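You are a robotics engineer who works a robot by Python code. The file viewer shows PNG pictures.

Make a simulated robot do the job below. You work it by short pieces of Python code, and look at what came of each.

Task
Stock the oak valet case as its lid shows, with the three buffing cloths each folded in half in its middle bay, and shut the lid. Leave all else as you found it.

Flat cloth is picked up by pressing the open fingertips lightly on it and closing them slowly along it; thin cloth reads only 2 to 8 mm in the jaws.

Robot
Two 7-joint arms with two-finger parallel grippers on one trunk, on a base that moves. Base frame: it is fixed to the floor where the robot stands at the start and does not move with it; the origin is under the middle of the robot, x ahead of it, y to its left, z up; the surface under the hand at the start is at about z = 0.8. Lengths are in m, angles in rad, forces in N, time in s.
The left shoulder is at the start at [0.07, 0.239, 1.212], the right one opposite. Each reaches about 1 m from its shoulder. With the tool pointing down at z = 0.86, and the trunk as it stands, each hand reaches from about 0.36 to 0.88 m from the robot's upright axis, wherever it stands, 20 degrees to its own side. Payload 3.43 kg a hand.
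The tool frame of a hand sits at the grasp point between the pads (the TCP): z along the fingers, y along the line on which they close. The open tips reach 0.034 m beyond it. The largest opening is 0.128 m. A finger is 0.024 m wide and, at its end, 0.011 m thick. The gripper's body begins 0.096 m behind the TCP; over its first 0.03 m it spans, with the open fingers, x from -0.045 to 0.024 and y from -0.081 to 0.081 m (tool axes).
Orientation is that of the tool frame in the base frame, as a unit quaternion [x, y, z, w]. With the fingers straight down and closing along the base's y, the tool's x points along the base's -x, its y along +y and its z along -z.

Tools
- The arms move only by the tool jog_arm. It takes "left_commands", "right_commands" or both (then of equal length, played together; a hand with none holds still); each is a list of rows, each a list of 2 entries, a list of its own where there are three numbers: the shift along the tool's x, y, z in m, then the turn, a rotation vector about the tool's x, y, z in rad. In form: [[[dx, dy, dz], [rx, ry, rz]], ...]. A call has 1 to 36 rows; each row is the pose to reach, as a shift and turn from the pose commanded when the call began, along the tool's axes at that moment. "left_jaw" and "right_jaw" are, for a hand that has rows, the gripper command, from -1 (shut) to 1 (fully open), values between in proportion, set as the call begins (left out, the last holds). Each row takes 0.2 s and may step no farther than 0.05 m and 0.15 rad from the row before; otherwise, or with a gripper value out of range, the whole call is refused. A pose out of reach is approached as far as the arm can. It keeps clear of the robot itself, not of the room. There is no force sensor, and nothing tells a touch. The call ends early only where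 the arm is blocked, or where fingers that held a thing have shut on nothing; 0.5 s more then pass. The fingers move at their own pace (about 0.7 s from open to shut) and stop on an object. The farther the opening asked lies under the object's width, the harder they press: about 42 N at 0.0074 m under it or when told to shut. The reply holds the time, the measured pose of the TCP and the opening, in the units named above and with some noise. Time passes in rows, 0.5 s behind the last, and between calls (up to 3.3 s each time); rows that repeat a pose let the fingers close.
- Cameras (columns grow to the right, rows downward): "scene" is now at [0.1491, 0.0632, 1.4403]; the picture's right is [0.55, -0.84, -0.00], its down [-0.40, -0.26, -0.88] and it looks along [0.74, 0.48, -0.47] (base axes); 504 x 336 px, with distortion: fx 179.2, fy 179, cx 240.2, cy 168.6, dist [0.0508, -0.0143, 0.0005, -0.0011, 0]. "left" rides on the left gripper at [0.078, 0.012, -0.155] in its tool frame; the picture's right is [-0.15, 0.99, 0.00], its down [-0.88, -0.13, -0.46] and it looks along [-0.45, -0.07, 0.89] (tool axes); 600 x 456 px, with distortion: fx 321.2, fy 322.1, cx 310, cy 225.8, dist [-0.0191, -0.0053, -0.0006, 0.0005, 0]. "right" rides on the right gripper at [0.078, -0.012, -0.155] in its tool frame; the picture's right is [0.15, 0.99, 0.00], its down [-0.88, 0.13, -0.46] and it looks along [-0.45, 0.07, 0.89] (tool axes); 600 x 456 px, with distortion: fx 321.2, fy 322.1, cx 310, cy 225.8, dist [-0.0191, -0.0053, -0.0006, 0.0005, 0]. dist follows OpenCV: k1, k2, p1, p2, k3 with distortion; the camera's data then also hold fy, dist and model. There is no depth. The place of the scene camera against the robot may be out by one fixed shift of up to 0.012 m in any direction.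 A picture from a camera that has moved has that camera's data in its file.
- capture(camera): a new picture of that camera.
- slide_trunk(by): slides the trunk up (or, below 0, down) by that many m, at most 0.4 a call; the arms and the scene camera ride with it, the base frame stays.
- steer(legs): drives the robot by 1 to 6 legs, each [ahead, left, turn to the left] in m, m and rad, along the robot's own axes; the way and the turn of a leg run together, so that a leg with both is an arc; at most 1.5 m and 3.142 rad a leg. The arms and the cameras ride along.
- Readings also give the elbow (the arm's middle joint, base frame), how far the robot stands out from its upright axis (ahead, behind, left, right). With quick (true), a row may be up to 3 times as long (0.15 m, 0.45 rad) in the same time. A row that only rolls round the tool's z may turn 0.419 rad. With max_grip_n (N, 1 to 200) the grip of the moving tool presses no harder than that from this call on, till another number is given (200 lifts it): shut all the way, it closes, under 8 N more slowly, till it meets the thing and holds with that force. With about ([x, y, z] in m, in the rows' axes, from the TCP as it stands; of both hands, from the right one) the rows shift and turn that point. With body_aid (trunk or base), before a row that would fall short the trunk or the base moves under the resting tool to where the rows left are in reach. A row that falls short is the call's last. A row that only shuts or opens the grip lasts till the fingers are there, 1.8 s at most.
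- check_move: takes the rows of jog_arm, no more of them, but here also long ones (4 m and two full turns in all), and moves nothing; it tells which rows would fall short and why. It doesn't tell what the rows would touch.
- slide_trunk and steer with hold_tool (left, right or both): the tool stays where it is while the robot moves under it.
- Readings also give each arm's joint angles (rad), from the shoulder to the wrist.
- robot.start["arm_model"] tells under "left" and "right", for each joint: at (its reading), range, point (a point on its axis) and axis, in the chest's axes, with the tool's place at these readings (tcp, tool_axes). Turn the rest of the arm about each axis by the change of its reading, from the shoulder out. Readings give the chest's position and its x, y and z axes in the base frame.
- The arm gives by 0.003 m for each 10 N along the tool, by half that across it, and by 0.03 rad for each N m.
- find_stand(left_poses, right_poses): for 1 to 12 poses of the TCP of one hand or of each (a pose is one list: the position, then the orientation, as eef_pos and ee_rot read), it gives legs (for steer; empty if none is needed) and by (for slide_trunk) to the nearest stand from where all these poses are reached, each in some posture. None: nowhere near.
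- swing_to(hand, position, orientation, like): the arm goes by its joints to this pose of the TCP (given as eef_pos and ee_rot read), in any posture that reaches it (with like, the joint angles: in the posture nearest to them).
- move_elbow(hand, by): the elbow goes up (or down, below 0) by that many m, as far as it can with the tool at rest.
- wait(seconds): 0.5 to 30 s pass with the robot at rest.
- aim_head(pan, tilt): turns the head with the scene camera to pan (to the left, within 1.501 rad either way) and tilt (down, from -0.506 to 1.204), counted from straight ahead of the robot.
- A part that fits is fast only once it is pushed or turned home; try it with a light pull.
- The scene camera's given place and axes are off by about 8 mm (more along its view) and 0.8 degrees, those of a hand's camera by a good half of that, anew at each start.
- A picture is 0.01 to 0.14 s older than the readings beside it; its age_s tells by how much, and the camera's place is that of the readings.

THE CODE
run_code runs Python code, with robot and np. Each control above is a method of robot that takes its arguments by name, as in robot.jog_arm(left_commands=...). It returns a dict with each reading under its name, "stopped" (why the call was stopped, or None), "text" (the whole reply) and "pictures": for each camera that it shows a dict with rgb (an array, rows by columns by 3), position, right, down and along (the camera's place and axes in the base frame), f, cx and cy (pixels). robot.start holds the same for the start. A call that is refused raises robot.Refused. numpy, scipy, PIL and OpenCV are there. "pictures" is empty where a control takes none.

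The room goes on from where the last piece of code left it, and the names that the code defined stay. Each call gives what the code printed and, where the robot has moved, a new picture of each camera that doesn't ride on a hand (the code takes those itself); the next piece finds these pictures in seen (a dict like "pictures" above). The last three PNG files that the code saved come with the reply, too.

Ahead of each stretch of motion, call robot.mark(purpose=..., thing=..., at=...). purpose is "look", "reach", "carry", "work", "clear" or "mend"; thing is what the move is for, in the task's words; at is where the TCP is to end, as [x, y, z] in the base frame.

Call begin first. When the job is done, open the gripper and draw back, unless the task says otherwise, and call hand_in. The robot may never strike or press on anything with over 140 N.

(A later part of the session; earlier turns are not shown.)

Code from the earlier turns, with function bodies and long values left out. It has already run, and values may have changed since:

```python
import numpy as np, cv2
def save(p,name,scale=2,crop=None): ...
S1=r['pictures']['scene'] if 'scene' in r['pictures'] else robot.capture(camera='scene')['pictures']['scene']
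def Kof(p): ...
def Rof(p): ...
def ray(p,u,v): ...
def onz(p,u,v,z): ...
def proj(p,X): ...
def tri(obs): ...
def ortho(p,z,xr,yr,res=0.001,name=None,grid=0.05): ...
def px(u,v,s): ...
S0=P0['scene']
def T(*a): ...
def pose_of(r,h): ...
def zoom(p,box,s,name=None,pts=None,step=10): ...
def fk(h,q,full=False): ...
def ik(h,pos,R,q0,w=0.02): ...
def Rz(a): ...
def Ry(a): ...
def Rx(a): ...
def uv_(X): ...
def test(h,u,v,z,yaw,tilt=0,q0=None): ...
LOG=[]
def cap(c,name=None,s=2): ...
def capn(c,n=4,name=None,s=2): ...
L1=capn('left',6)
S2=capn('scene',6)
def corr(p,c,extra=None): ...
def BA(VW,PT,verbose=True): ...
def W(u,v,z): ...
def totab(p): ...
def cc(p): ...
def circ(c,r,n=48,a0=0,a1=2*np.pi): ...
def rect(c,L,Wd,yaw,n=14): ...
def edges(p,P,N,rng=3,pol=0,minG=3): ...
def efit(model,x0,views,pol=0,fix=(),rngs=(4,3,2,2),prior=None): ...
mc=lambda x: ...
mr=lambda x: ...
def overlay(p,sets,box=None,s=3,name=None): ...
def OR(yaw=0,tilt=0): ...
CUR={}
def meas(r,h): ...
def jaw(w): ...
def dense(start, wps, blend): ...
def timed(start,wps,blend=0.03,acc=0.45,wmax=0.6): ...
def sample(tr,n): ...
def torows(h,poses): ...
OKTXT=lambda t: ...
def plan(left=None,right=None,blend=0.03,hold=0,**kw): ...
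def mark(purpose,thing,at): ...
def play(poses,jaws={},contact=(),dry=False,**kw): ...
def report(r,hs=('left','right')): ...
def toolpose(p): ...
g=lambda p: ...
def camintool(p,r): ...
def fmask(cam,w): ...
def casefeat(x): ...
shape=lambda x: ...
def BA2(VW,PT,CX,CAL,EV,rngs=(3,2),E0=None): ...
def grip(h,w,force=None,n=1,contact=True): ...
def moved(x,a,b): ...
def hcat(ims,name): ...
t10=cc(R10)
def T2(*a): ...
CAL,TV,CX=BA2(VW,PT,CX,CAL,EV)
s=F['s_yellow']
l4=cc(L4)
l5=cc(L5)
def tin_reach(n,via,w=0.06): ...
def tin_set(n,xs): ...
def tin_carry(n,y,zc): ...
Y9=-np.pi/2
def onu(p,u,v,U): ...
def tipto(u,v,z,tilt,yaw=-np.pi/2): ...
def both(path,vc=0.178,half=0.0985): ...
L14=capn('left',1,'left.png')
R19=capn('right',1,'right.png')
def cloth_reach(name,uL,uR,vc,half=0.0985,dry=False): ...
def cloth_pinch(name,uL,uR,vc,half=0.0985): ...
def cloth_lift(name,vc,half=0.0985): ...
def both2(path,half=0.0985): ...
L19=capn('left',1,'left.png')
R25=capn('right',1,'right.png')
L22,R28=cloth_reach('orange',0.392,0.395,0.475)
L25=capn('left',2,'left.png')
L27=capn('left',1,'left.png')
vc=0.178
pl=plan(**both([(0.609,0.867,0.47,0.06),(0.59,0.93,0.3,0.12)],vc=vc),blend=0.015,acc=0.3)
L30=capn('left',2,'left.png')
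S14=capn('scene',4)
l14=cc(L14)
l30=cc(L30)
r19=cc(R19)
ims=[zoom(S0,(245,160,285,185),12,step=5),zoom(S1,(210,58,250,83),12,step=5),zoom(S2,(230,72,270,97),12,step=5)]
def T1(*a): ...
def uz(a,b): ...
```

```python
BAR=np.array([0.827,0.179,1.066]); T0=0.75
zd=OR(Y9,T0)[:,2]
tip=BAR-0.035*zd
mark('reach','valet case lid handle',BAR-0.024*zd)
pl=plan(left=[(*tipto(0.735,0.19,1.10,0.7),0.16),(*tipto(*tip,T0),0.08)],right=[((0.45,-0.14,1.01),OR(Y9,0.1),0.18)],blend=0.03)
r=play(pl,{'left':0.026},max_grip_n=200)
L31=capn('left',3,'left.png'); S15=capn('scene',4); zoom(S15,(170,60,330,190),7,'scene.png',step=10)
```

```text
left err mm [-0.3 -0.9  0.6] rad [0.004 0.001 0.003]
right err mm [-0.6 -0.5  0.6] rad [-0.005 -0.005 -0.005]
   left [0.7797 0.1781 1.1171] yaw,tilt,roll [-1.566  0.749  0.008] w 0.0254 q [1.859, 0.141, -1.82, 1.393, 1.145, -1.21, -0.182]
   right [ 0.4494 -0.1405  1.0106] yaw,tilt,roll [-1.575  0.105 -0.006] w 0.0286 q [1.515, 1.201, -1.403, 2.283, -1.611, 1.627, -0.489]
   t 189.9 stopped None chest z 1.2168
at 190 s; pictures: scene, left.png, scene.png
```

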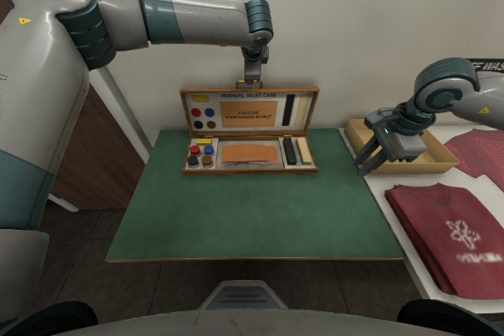

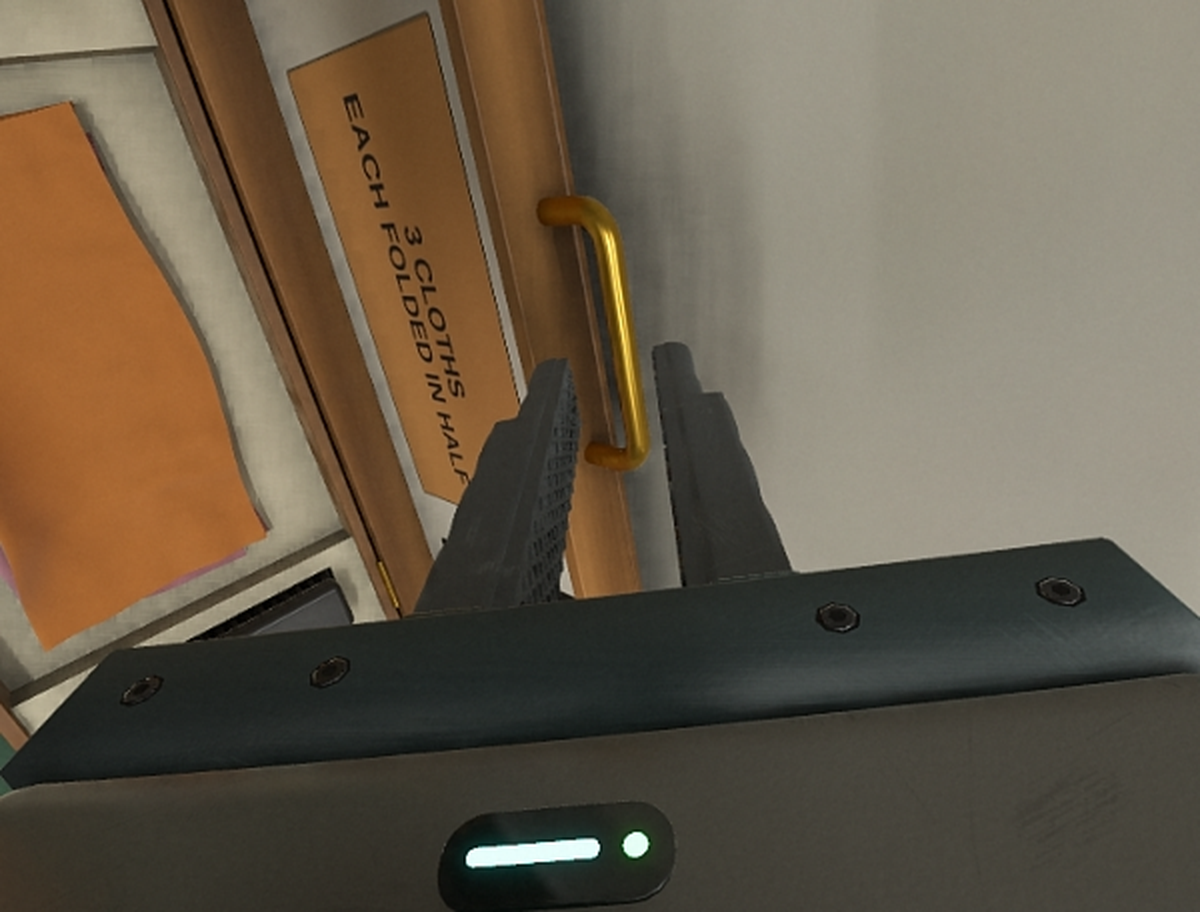

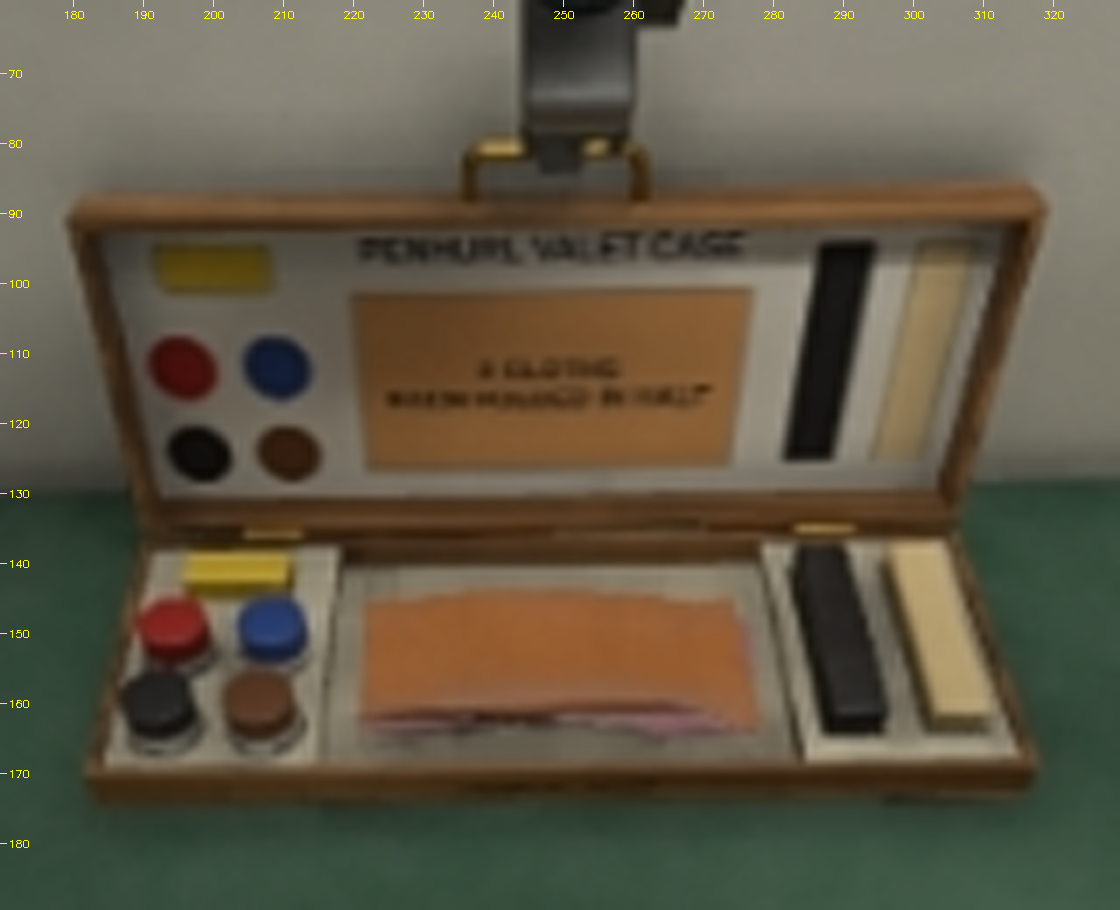

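```python
l=cc(L31); s15=cc(S15)
zoom(L31,(255,85,345,245),6,'a.png',step=10)
fl=T1((l,*px(551,212,2)),(s15,236.7,88),(TV['S1'],218.6,73),(TV['S0'],253.6,173.5)); fr=T1((l,*px(596,455,2)),(r19,585.5,184),(s15,261.2,87.8))
print(fl,fr)
print('lid front edge',uz((l,*px(484,160,2)),(l14,529,200)),uz((l,*px(484,160,2)),(r19,541,230)))
print('lid back edge',uz((l,*px(565,120,2)),(l14,563,200)),uz((l,*px(565,120,2)),(r19,567,230)))
for a in((610,260),(622,330),(634,410)): print('bar',uz((l,*px(*a,2)),(s15,249,80.8)),uz((l,*px(*a,2)),(TV['S1'],231,66.5)))
def onv(p,u,v,V):
    o,d=ray(p,u,v); return (o+d*(V-o[1])/d[1]).round(4)
print('feet by v',onv(l,*px(551,212,2),0.227),onv(l,*px(596,455,2),0.127))
print('corners by v',onv(l,*px(602,209,2),0.227),onv(l,*px(642,460,2),0.127))
```

```text
(array([0.8289, 0.2289, 1.0373]), [0.0011, 0.0015, 0.0008, 0.002]) (array([0.8309, 0.1261, 1.0359]), [0.0004, 0.0019, 0.0019])
lid front edge [0.806  0.2492 1.0386] [0.8058 0.2492 1.039 ]
lid back edge [0.8489 0.2576 1.0305] [0.8463 0.2575 1.0338]
bar [0.8336 0.2109 1.0623] [0.833  0.2111 1.0631]
bar [0.8349 0.1849 1.0617] [0.8342 0.1851 1.0624]
bar [0.835  0.152  1.0616] [0.8343 0.1525 1.0624]
feet by v [0.8377 0.227  1.0267] [0.8304 0.127  1.0372]
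corners by v [0.841  0.227  1.0533] [0.8382 0.127  1.0583]
at 190 s; pictures: a.png
```

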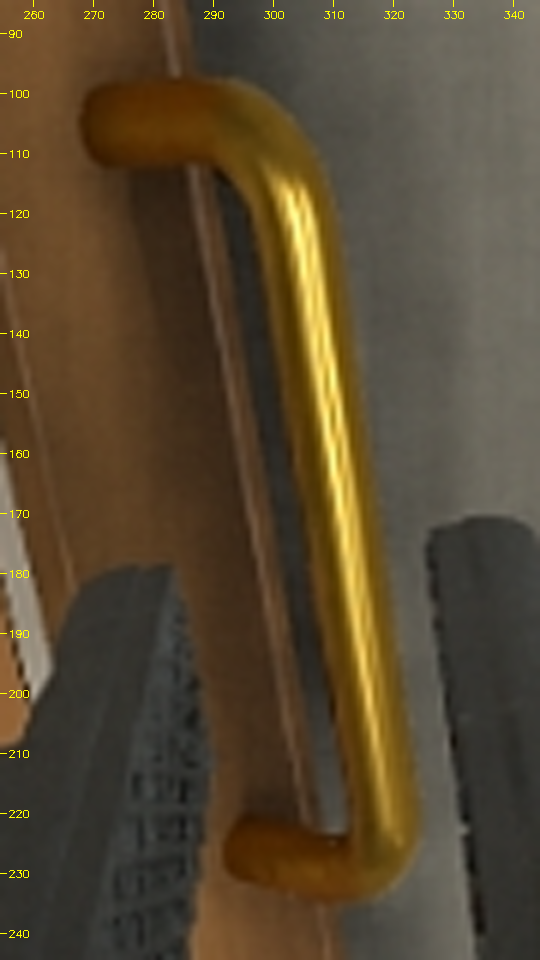

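```python
print('wall',T2((TV['L1'],628,363),(cc(L22),958,57),(cc(L25),951,44),(cc(L27),912,64)))
BAR=np.array([0.8342,0.178,1.0622]); T0=0.85; zd=OR(Y9,T0)[:,2]
mark('reach','valet case lid handle',BAR-0.025*zd)
pl=plan(left=[(*tipto(*(BAR-0.016*zd),T0),0.05),(*tipto(*(BAR+0.009*zd),T0),0.03)],blend=0.004,acc=0.15)
r=play(pl,{'left':0.019})
L32=capn('left',3,'left.png'); l=cc(L32)
zoom(L32,(250,85,370,265),5,'a.png',proj(l,[BAR+[0,dv,0] for dv in np.linspace(-0.04,0.04,9)]),step=10)
```

```text
wall (array([0.8498, 0.6579, 0.0298]), [0.0053, 0.0027, 0.0016, 0.0034])
left err mm [ 0.3  0.2 -0.5] rad [-0.001 -0.003 -0.002]
   left [0.8158 0.1782 1.0782] yaw,tilt,roll [-1.574  0.853 -0.003] w 0.0194 q [1.78, 0.122, -1.866, 1.337, 0.965, -1.117, -0.117]
   t 192.8 stopped None chest z 1.2168
at 193 s; pictures: scene, left.png, a.png
```

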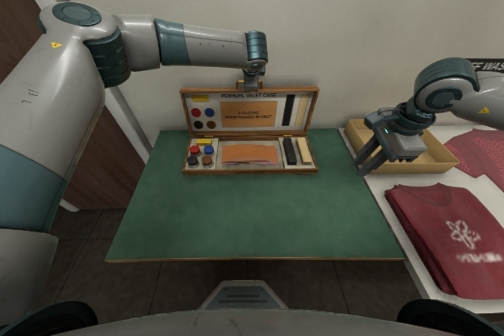

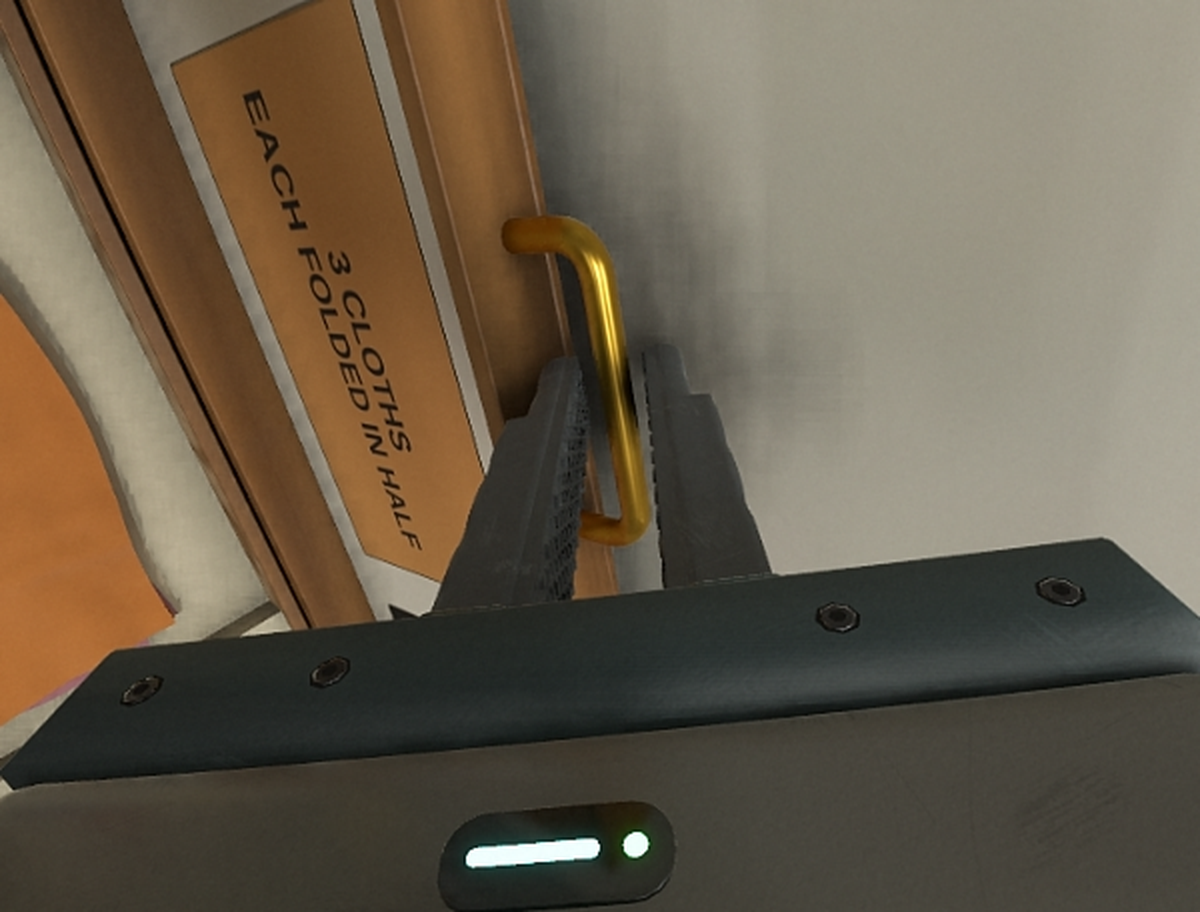

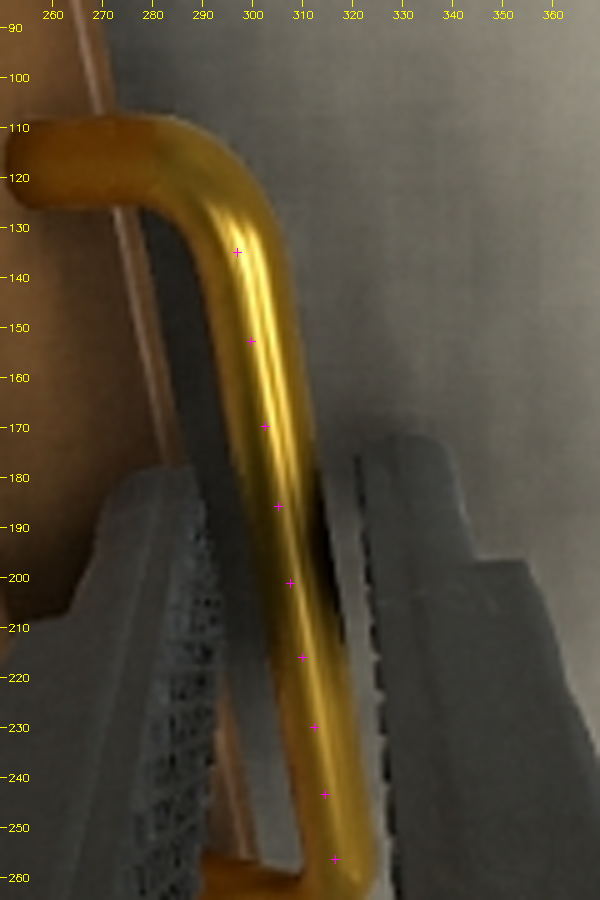

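```python
l31=cc(L31)
print('left foot',T2((l31,549,212),(l,516,236)),'left corner',T2((l31,602,209),(l,590,232)),'right corner',T2((l31,642,460),(l,640,535)))
rg=grip('left',None,12)
assert 0.005<rg['left_gripper_width']<0.014
HG=np.array([0.7755,0.178,0.832]); d=BAR-HG; RB=np.hypot(d[0],d[2]); A0=np.arctan2(d[2],d[0]); print(RB,np.degrees(A0))
def lidpose(deg):
    a=A0+np.radians(deg); b=HG+RB*np.array([np.cos(a),0,np.sin(a)]); f=min(deg/98,1)
    t=T0+(1.0-T0)*f; p=0.009+0.003*min(deg/40,1)
    return tipto(*(b+p*OR(Y9,t)[:,2]),t)
def arc(d0,d1,sp): return [(*lidpose(x),sp) for x in np.linspace(d0,d1,int(abs(d1-d0)/3)+2)[1:]]
print(play(plan(left=arc(0,99,0.09),blend=0.005,acc=0.15),dry=True)['text'])
mark('work','valet case lid',lidpose(99)[0])
r=play(plan(left=arc(0,45,0.08),blend=0.005,acc=0.12),contact=('left',))
L33=capn('left',2,'left.png')
```

```text
left foot (array([0.827 , 0.2289, 1.0404]), [0.0001, 0.0001]) left corner (array([0.8273, 0.2294, 1.0698]), [0.0002, 0.0002]) right corner (array([0.8308, 0.1329, 1.0669]), [0.0, 0.0])
   left [0.8154 0.178  1.0788] yaw,tilt,roll [-1.577  0.852 -0.   ] w 0.0097 q [1.78, 0.122, -1.864, 1.335, 0.969, -1.119, -0.124]
   t 193.7 stopped None chest z 1.2168
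0.23756626444005058 75.69468185297448
26 rows every row is in reach
every row is in reach
left err mm [-1.4 -0.2  0.9] rad [-0.003 -0.002 -0.007]
   left [0.6353 0.1778 1.0505] yaw,tilt,roll [-1.583  0.921 -0.012] w 0.0098 q [1.822, 0.188, -1.913, 1.991, 0.771, -1.471, 0.391]
   t 197.1 stopped None chest z 1.2162
at 197 s; pictures: scene, left.png
```

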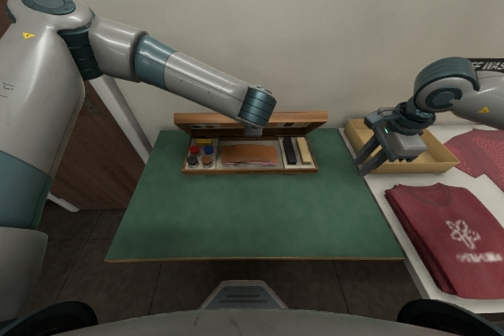

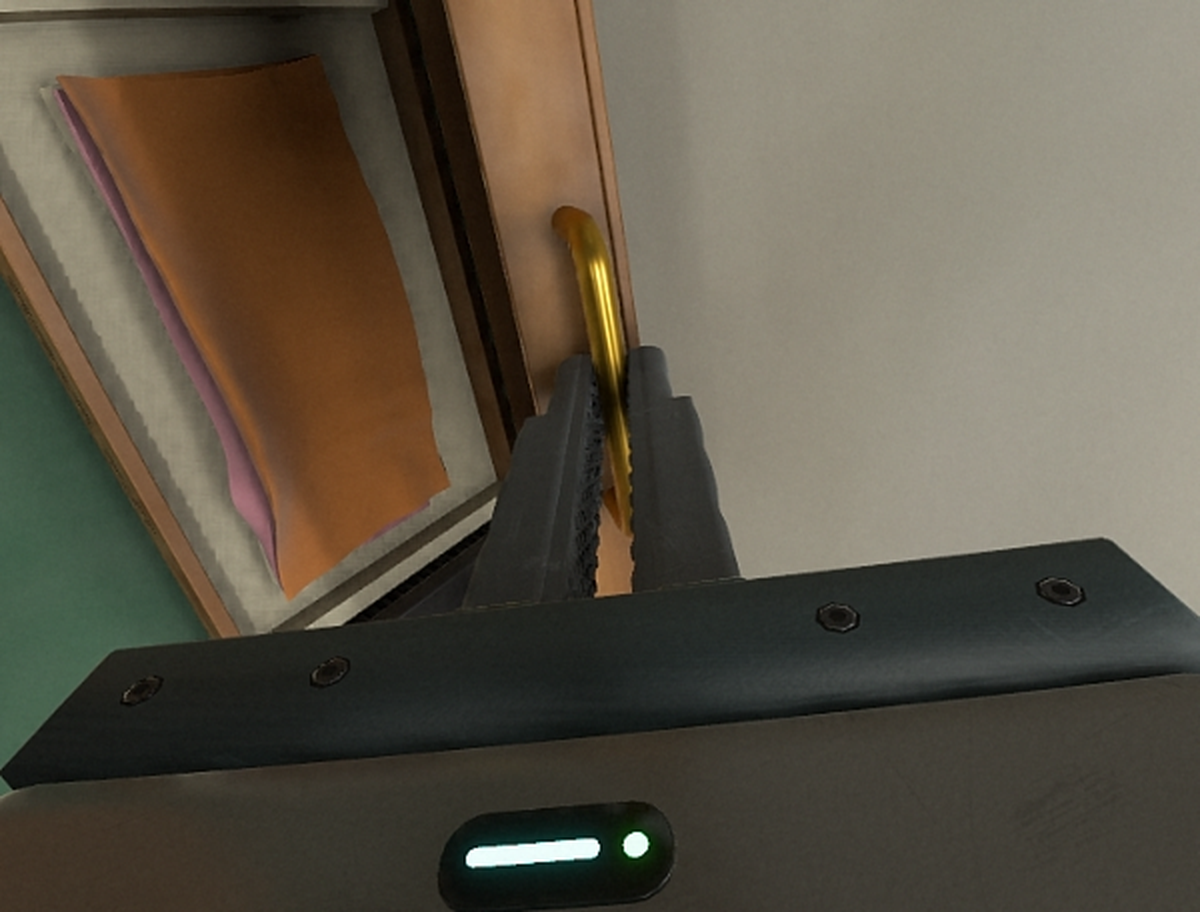

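```python
RB=0.2385
r=play(plan(left=arc(45,87,0.08)+arc(87,98.5,0.035),blend=0.005,acc=0.12),contact=('left',))
L34=capn('left',3,'left.png'); S16=capn('scene',4); zoom(S16,(160,110,340,210),7,'scene.png',step=10)
```

```text
left err mm [-0.8  0.2  0.5] rad [-0.01   0.004 -0.006]
   left [0.519  0.1782 0.8685] yaw,tilt,roll [-1.581  0.996 -0.018] w 0.0098 q [1.491, 0.024, -2.194, 2.126, 0.379, -1.778, 0.77]
   t 201.6 stopped None chest z 1.2162
at 202 s; pictures: scene, left.png, scene.png
```

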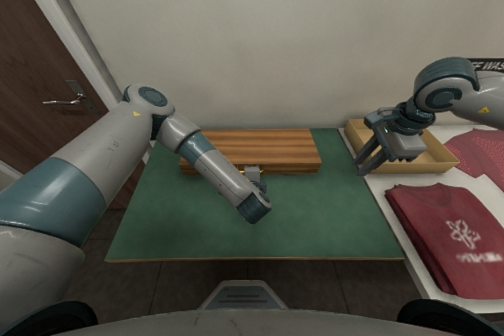

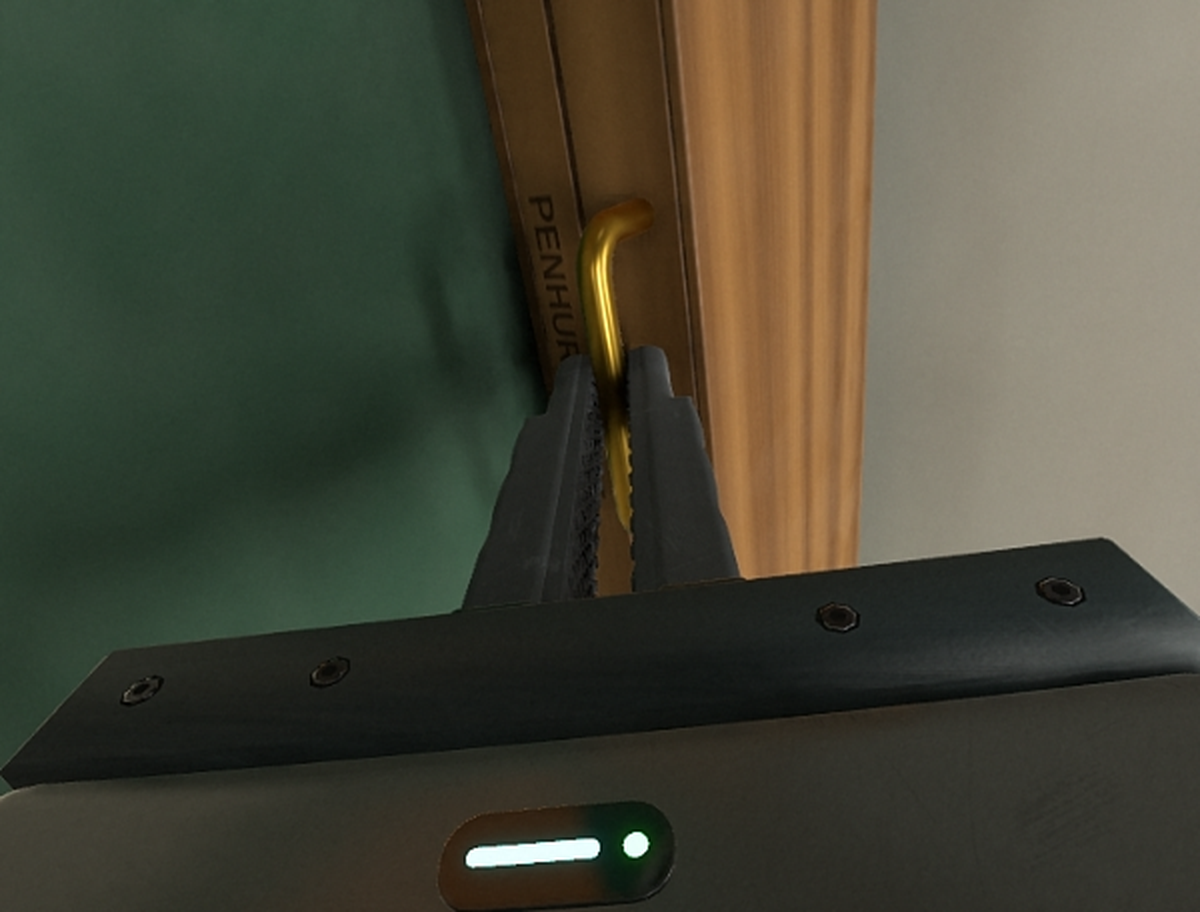

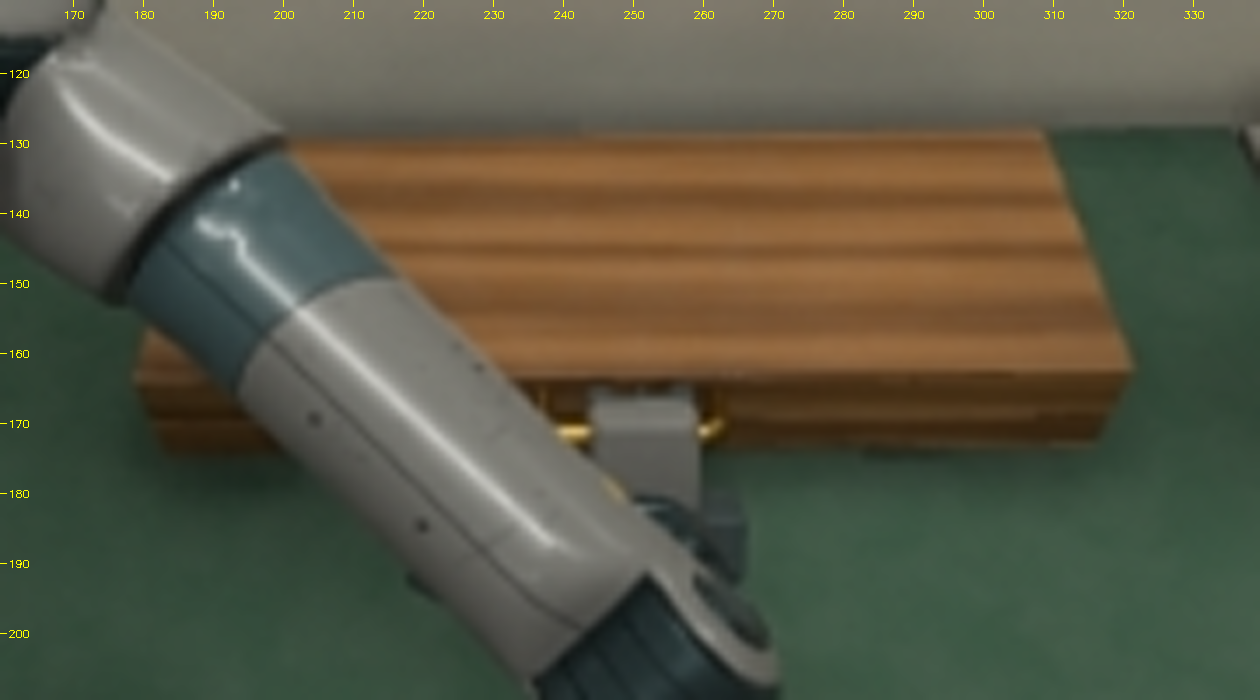

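```python
r=play(plan(left=arc(98.5,99.6,0.02),blend=0.001,acc=0.1),contact=('left',))
L35=capn('left',3)
hcat([zoom(L34,(225,0,365,130),5,step=20),zoom(L35,(225,0,365,130),5,step=20)],'a.png')
```

```text
left err mm [-0.7  0.2  3.2] rad [-0.009 -0.003 -0.003]
   left [0.5186 0.1782 0.8667] yaw,tilt,roll [-1.576  1.003 -0.013] w 0.0098 q [1.492, 0.014, -2.208, 2.119, 0.377, -1.78, 0.785]
   t 202.5 stopped None chest z 1.2168
at 202 s; pictures: scene, a.png
```

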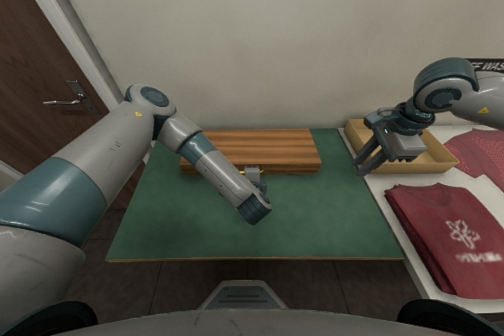

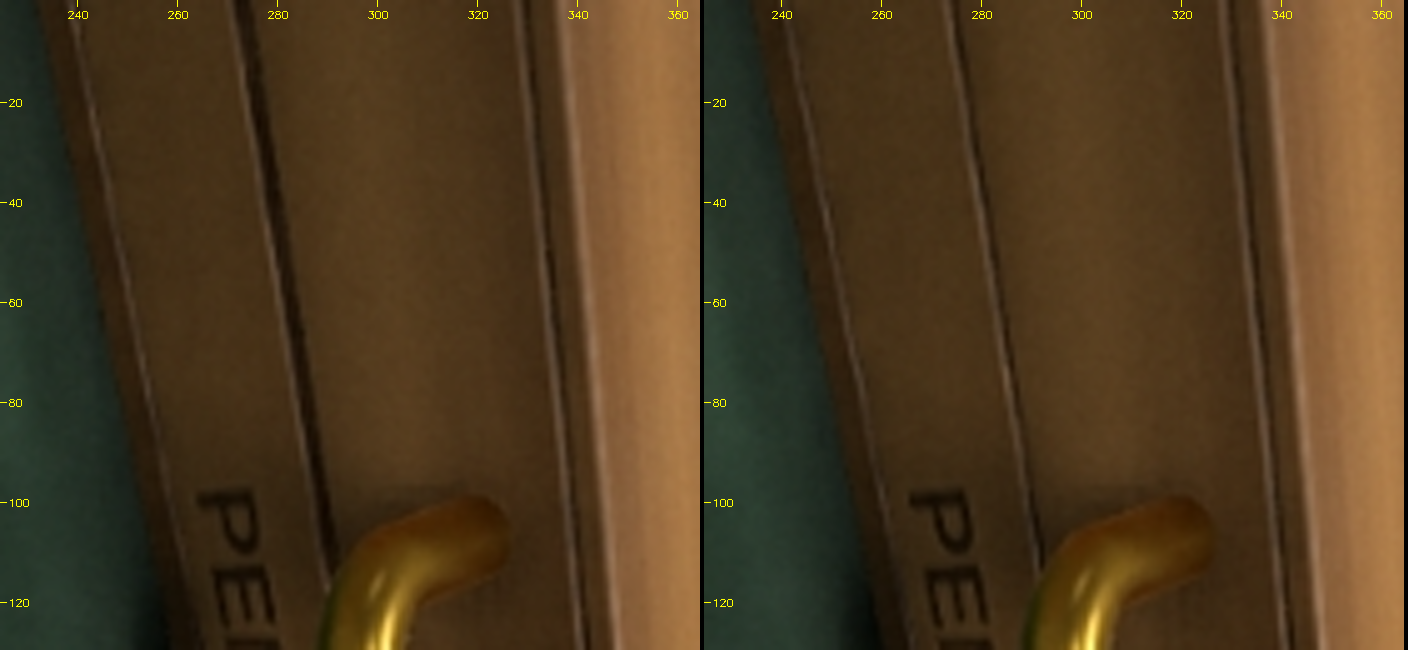

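```python
end=tipto(0.44,0.27,0.96,0.55)
mark('clear','valet case lid handle',end[0])
rg=grip('left',0.026)
p0,R0_=CUR['left']
r=play(plan(left=[(p0-0.05*R0_[:,2]+np.array([0,0,0.003]),R0_,0.07),(*end,0.15)],blend=0.015,acc=0.3))
L36=capn('left',3,'left.png'); S17=capn('scene',4,'scene.png',3)
l=cc(L36); s=cc(S17)
ortho(s,0.8735,(0.5,0.85),(-0.16,0.52),0.0006,'a.png')
```

```text
left [0.5189 0.1789 0.8638] yaw,tilt,roll [-1.575  0.995 -0.004] w 0.0258 q [1.491, 0.014, -2.208, 2.114, 0.387, -1.775, 0.778]
   t 203.4 stopped None chest z 1.2166
CHECK: left hand would fall short: row 10, 11 (row 10: joint 4 at its end (1 is at the shoulder); short by 0.008 m and 0.017 rad; the last pose is in reach with the trunk moved by 0.05 m; with body_aid the robot looks for a place from which the rows are in reach)
Traceback (most recent call last):
  File "code71", line 6, in <module>
    r=play(plan(left=[(p0-0.05*R0_[:,2]+np.array([0,0,0.003]),R0_,0.07),(*end,0.15)],blend=0.015,acc=0.3))
  File "code10", line 7, in play
    if 'every row is in reach' not in c['text']: print('CHECK:',c['text']); raise RuntimeError('check')
                                                                            ^^^^^^^^^^^^^^^^^^^^^^^^^^^
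RuntimeError: check
at 203 s; pictures: scene
```

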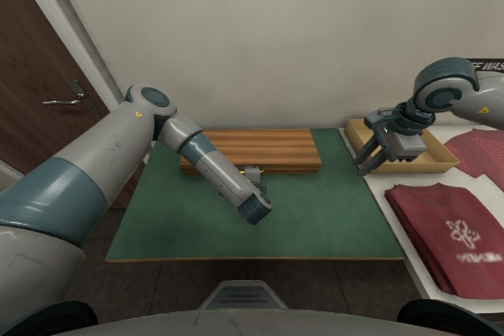

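```python
end=tipto(0.50,0.25,0.97,0.45)
mark('clear','valet case lid handle',end[0])
p0,R0_=CUR['left']
r=play(plan(left=[(p0-0.045*R0_[:,2]+np.array([0,0,0.003]),R0_,0.07),(*end,0.15)],blend=0.012,acc=0.3))
L36=capn('left',3,'left.png'); S17=capn('scene',4,'scene.png',3)
s=cc(S17)
ortho(s,0.8735,(0.5,0.85),(-0.16,0.52),0.0006,'a.png')
```

```text
left err mm [-0.6  0.1  0.3] rad [ 0.002  0.002 -0.002]
   left [0.4846 0.2501 1.0009] yaw,tilt,roll [-1.573e+00  4.480e-01  1.000e-03] w 0.0258 q [1.754, 0.368, -1.777, 2.29, 1.185, -1.513, 0.384]
   t 206.1 stopped None chest z 1.2177
at 206 s; pictures: scene, left.png, scene.png, a.png
```

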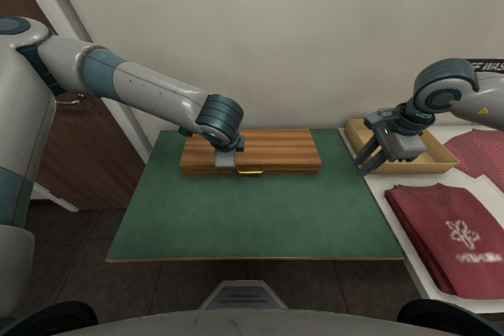

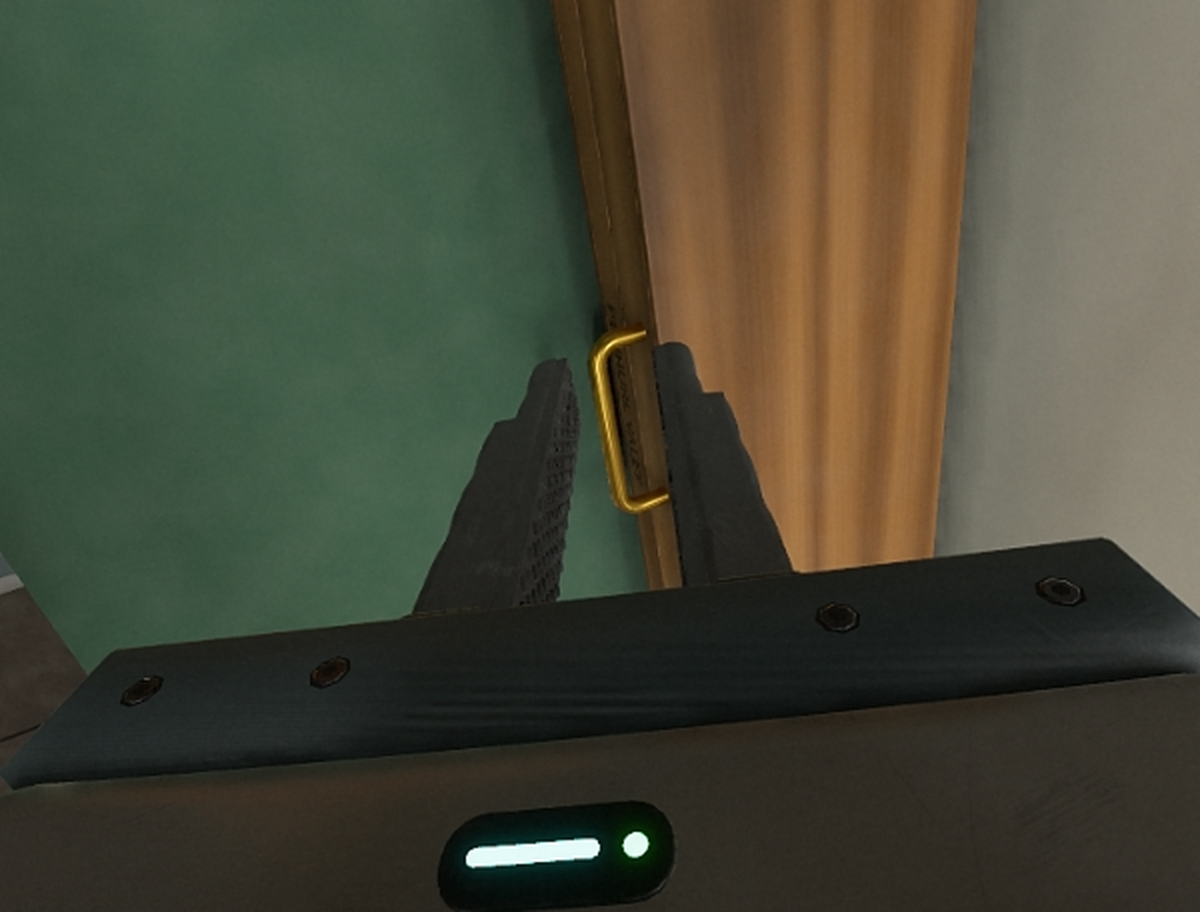

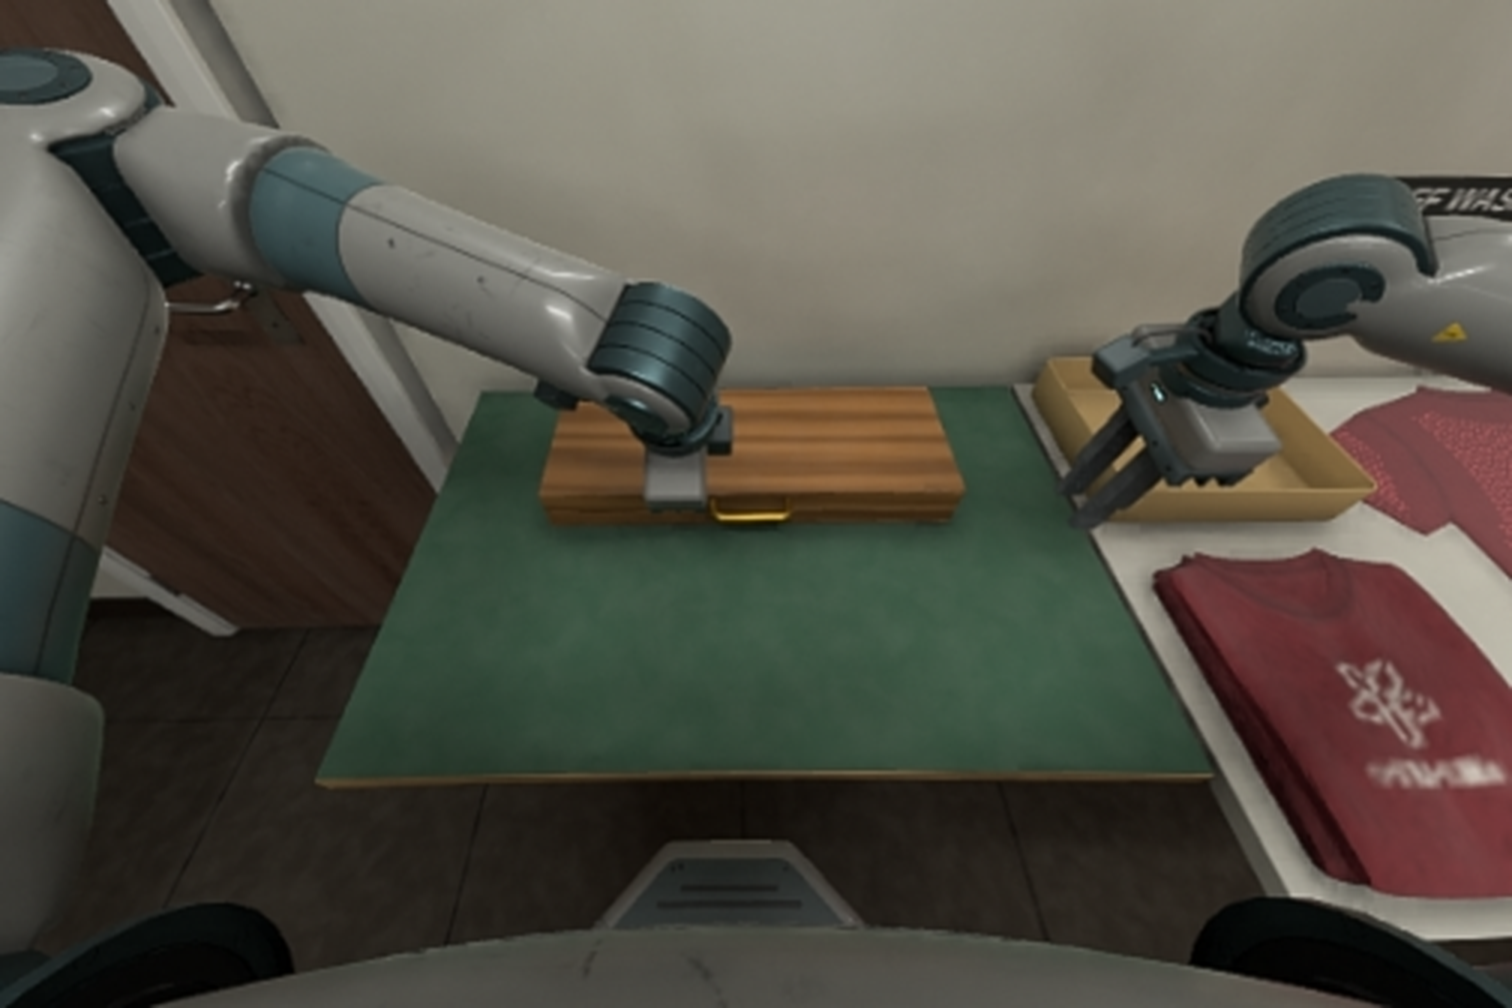

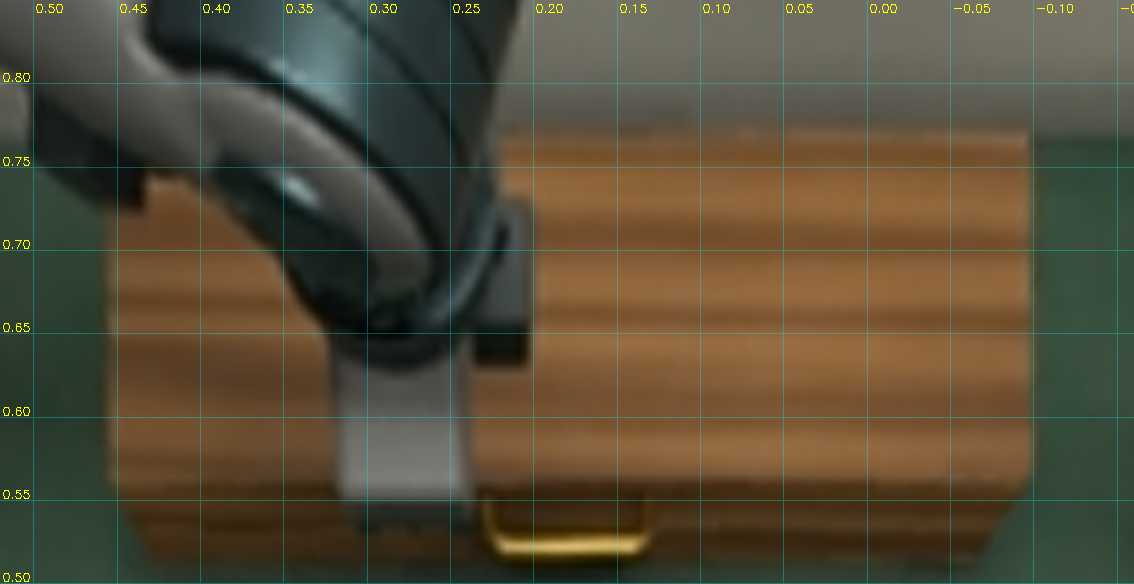

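Request:
hand_in()

```text
Handed in.
```

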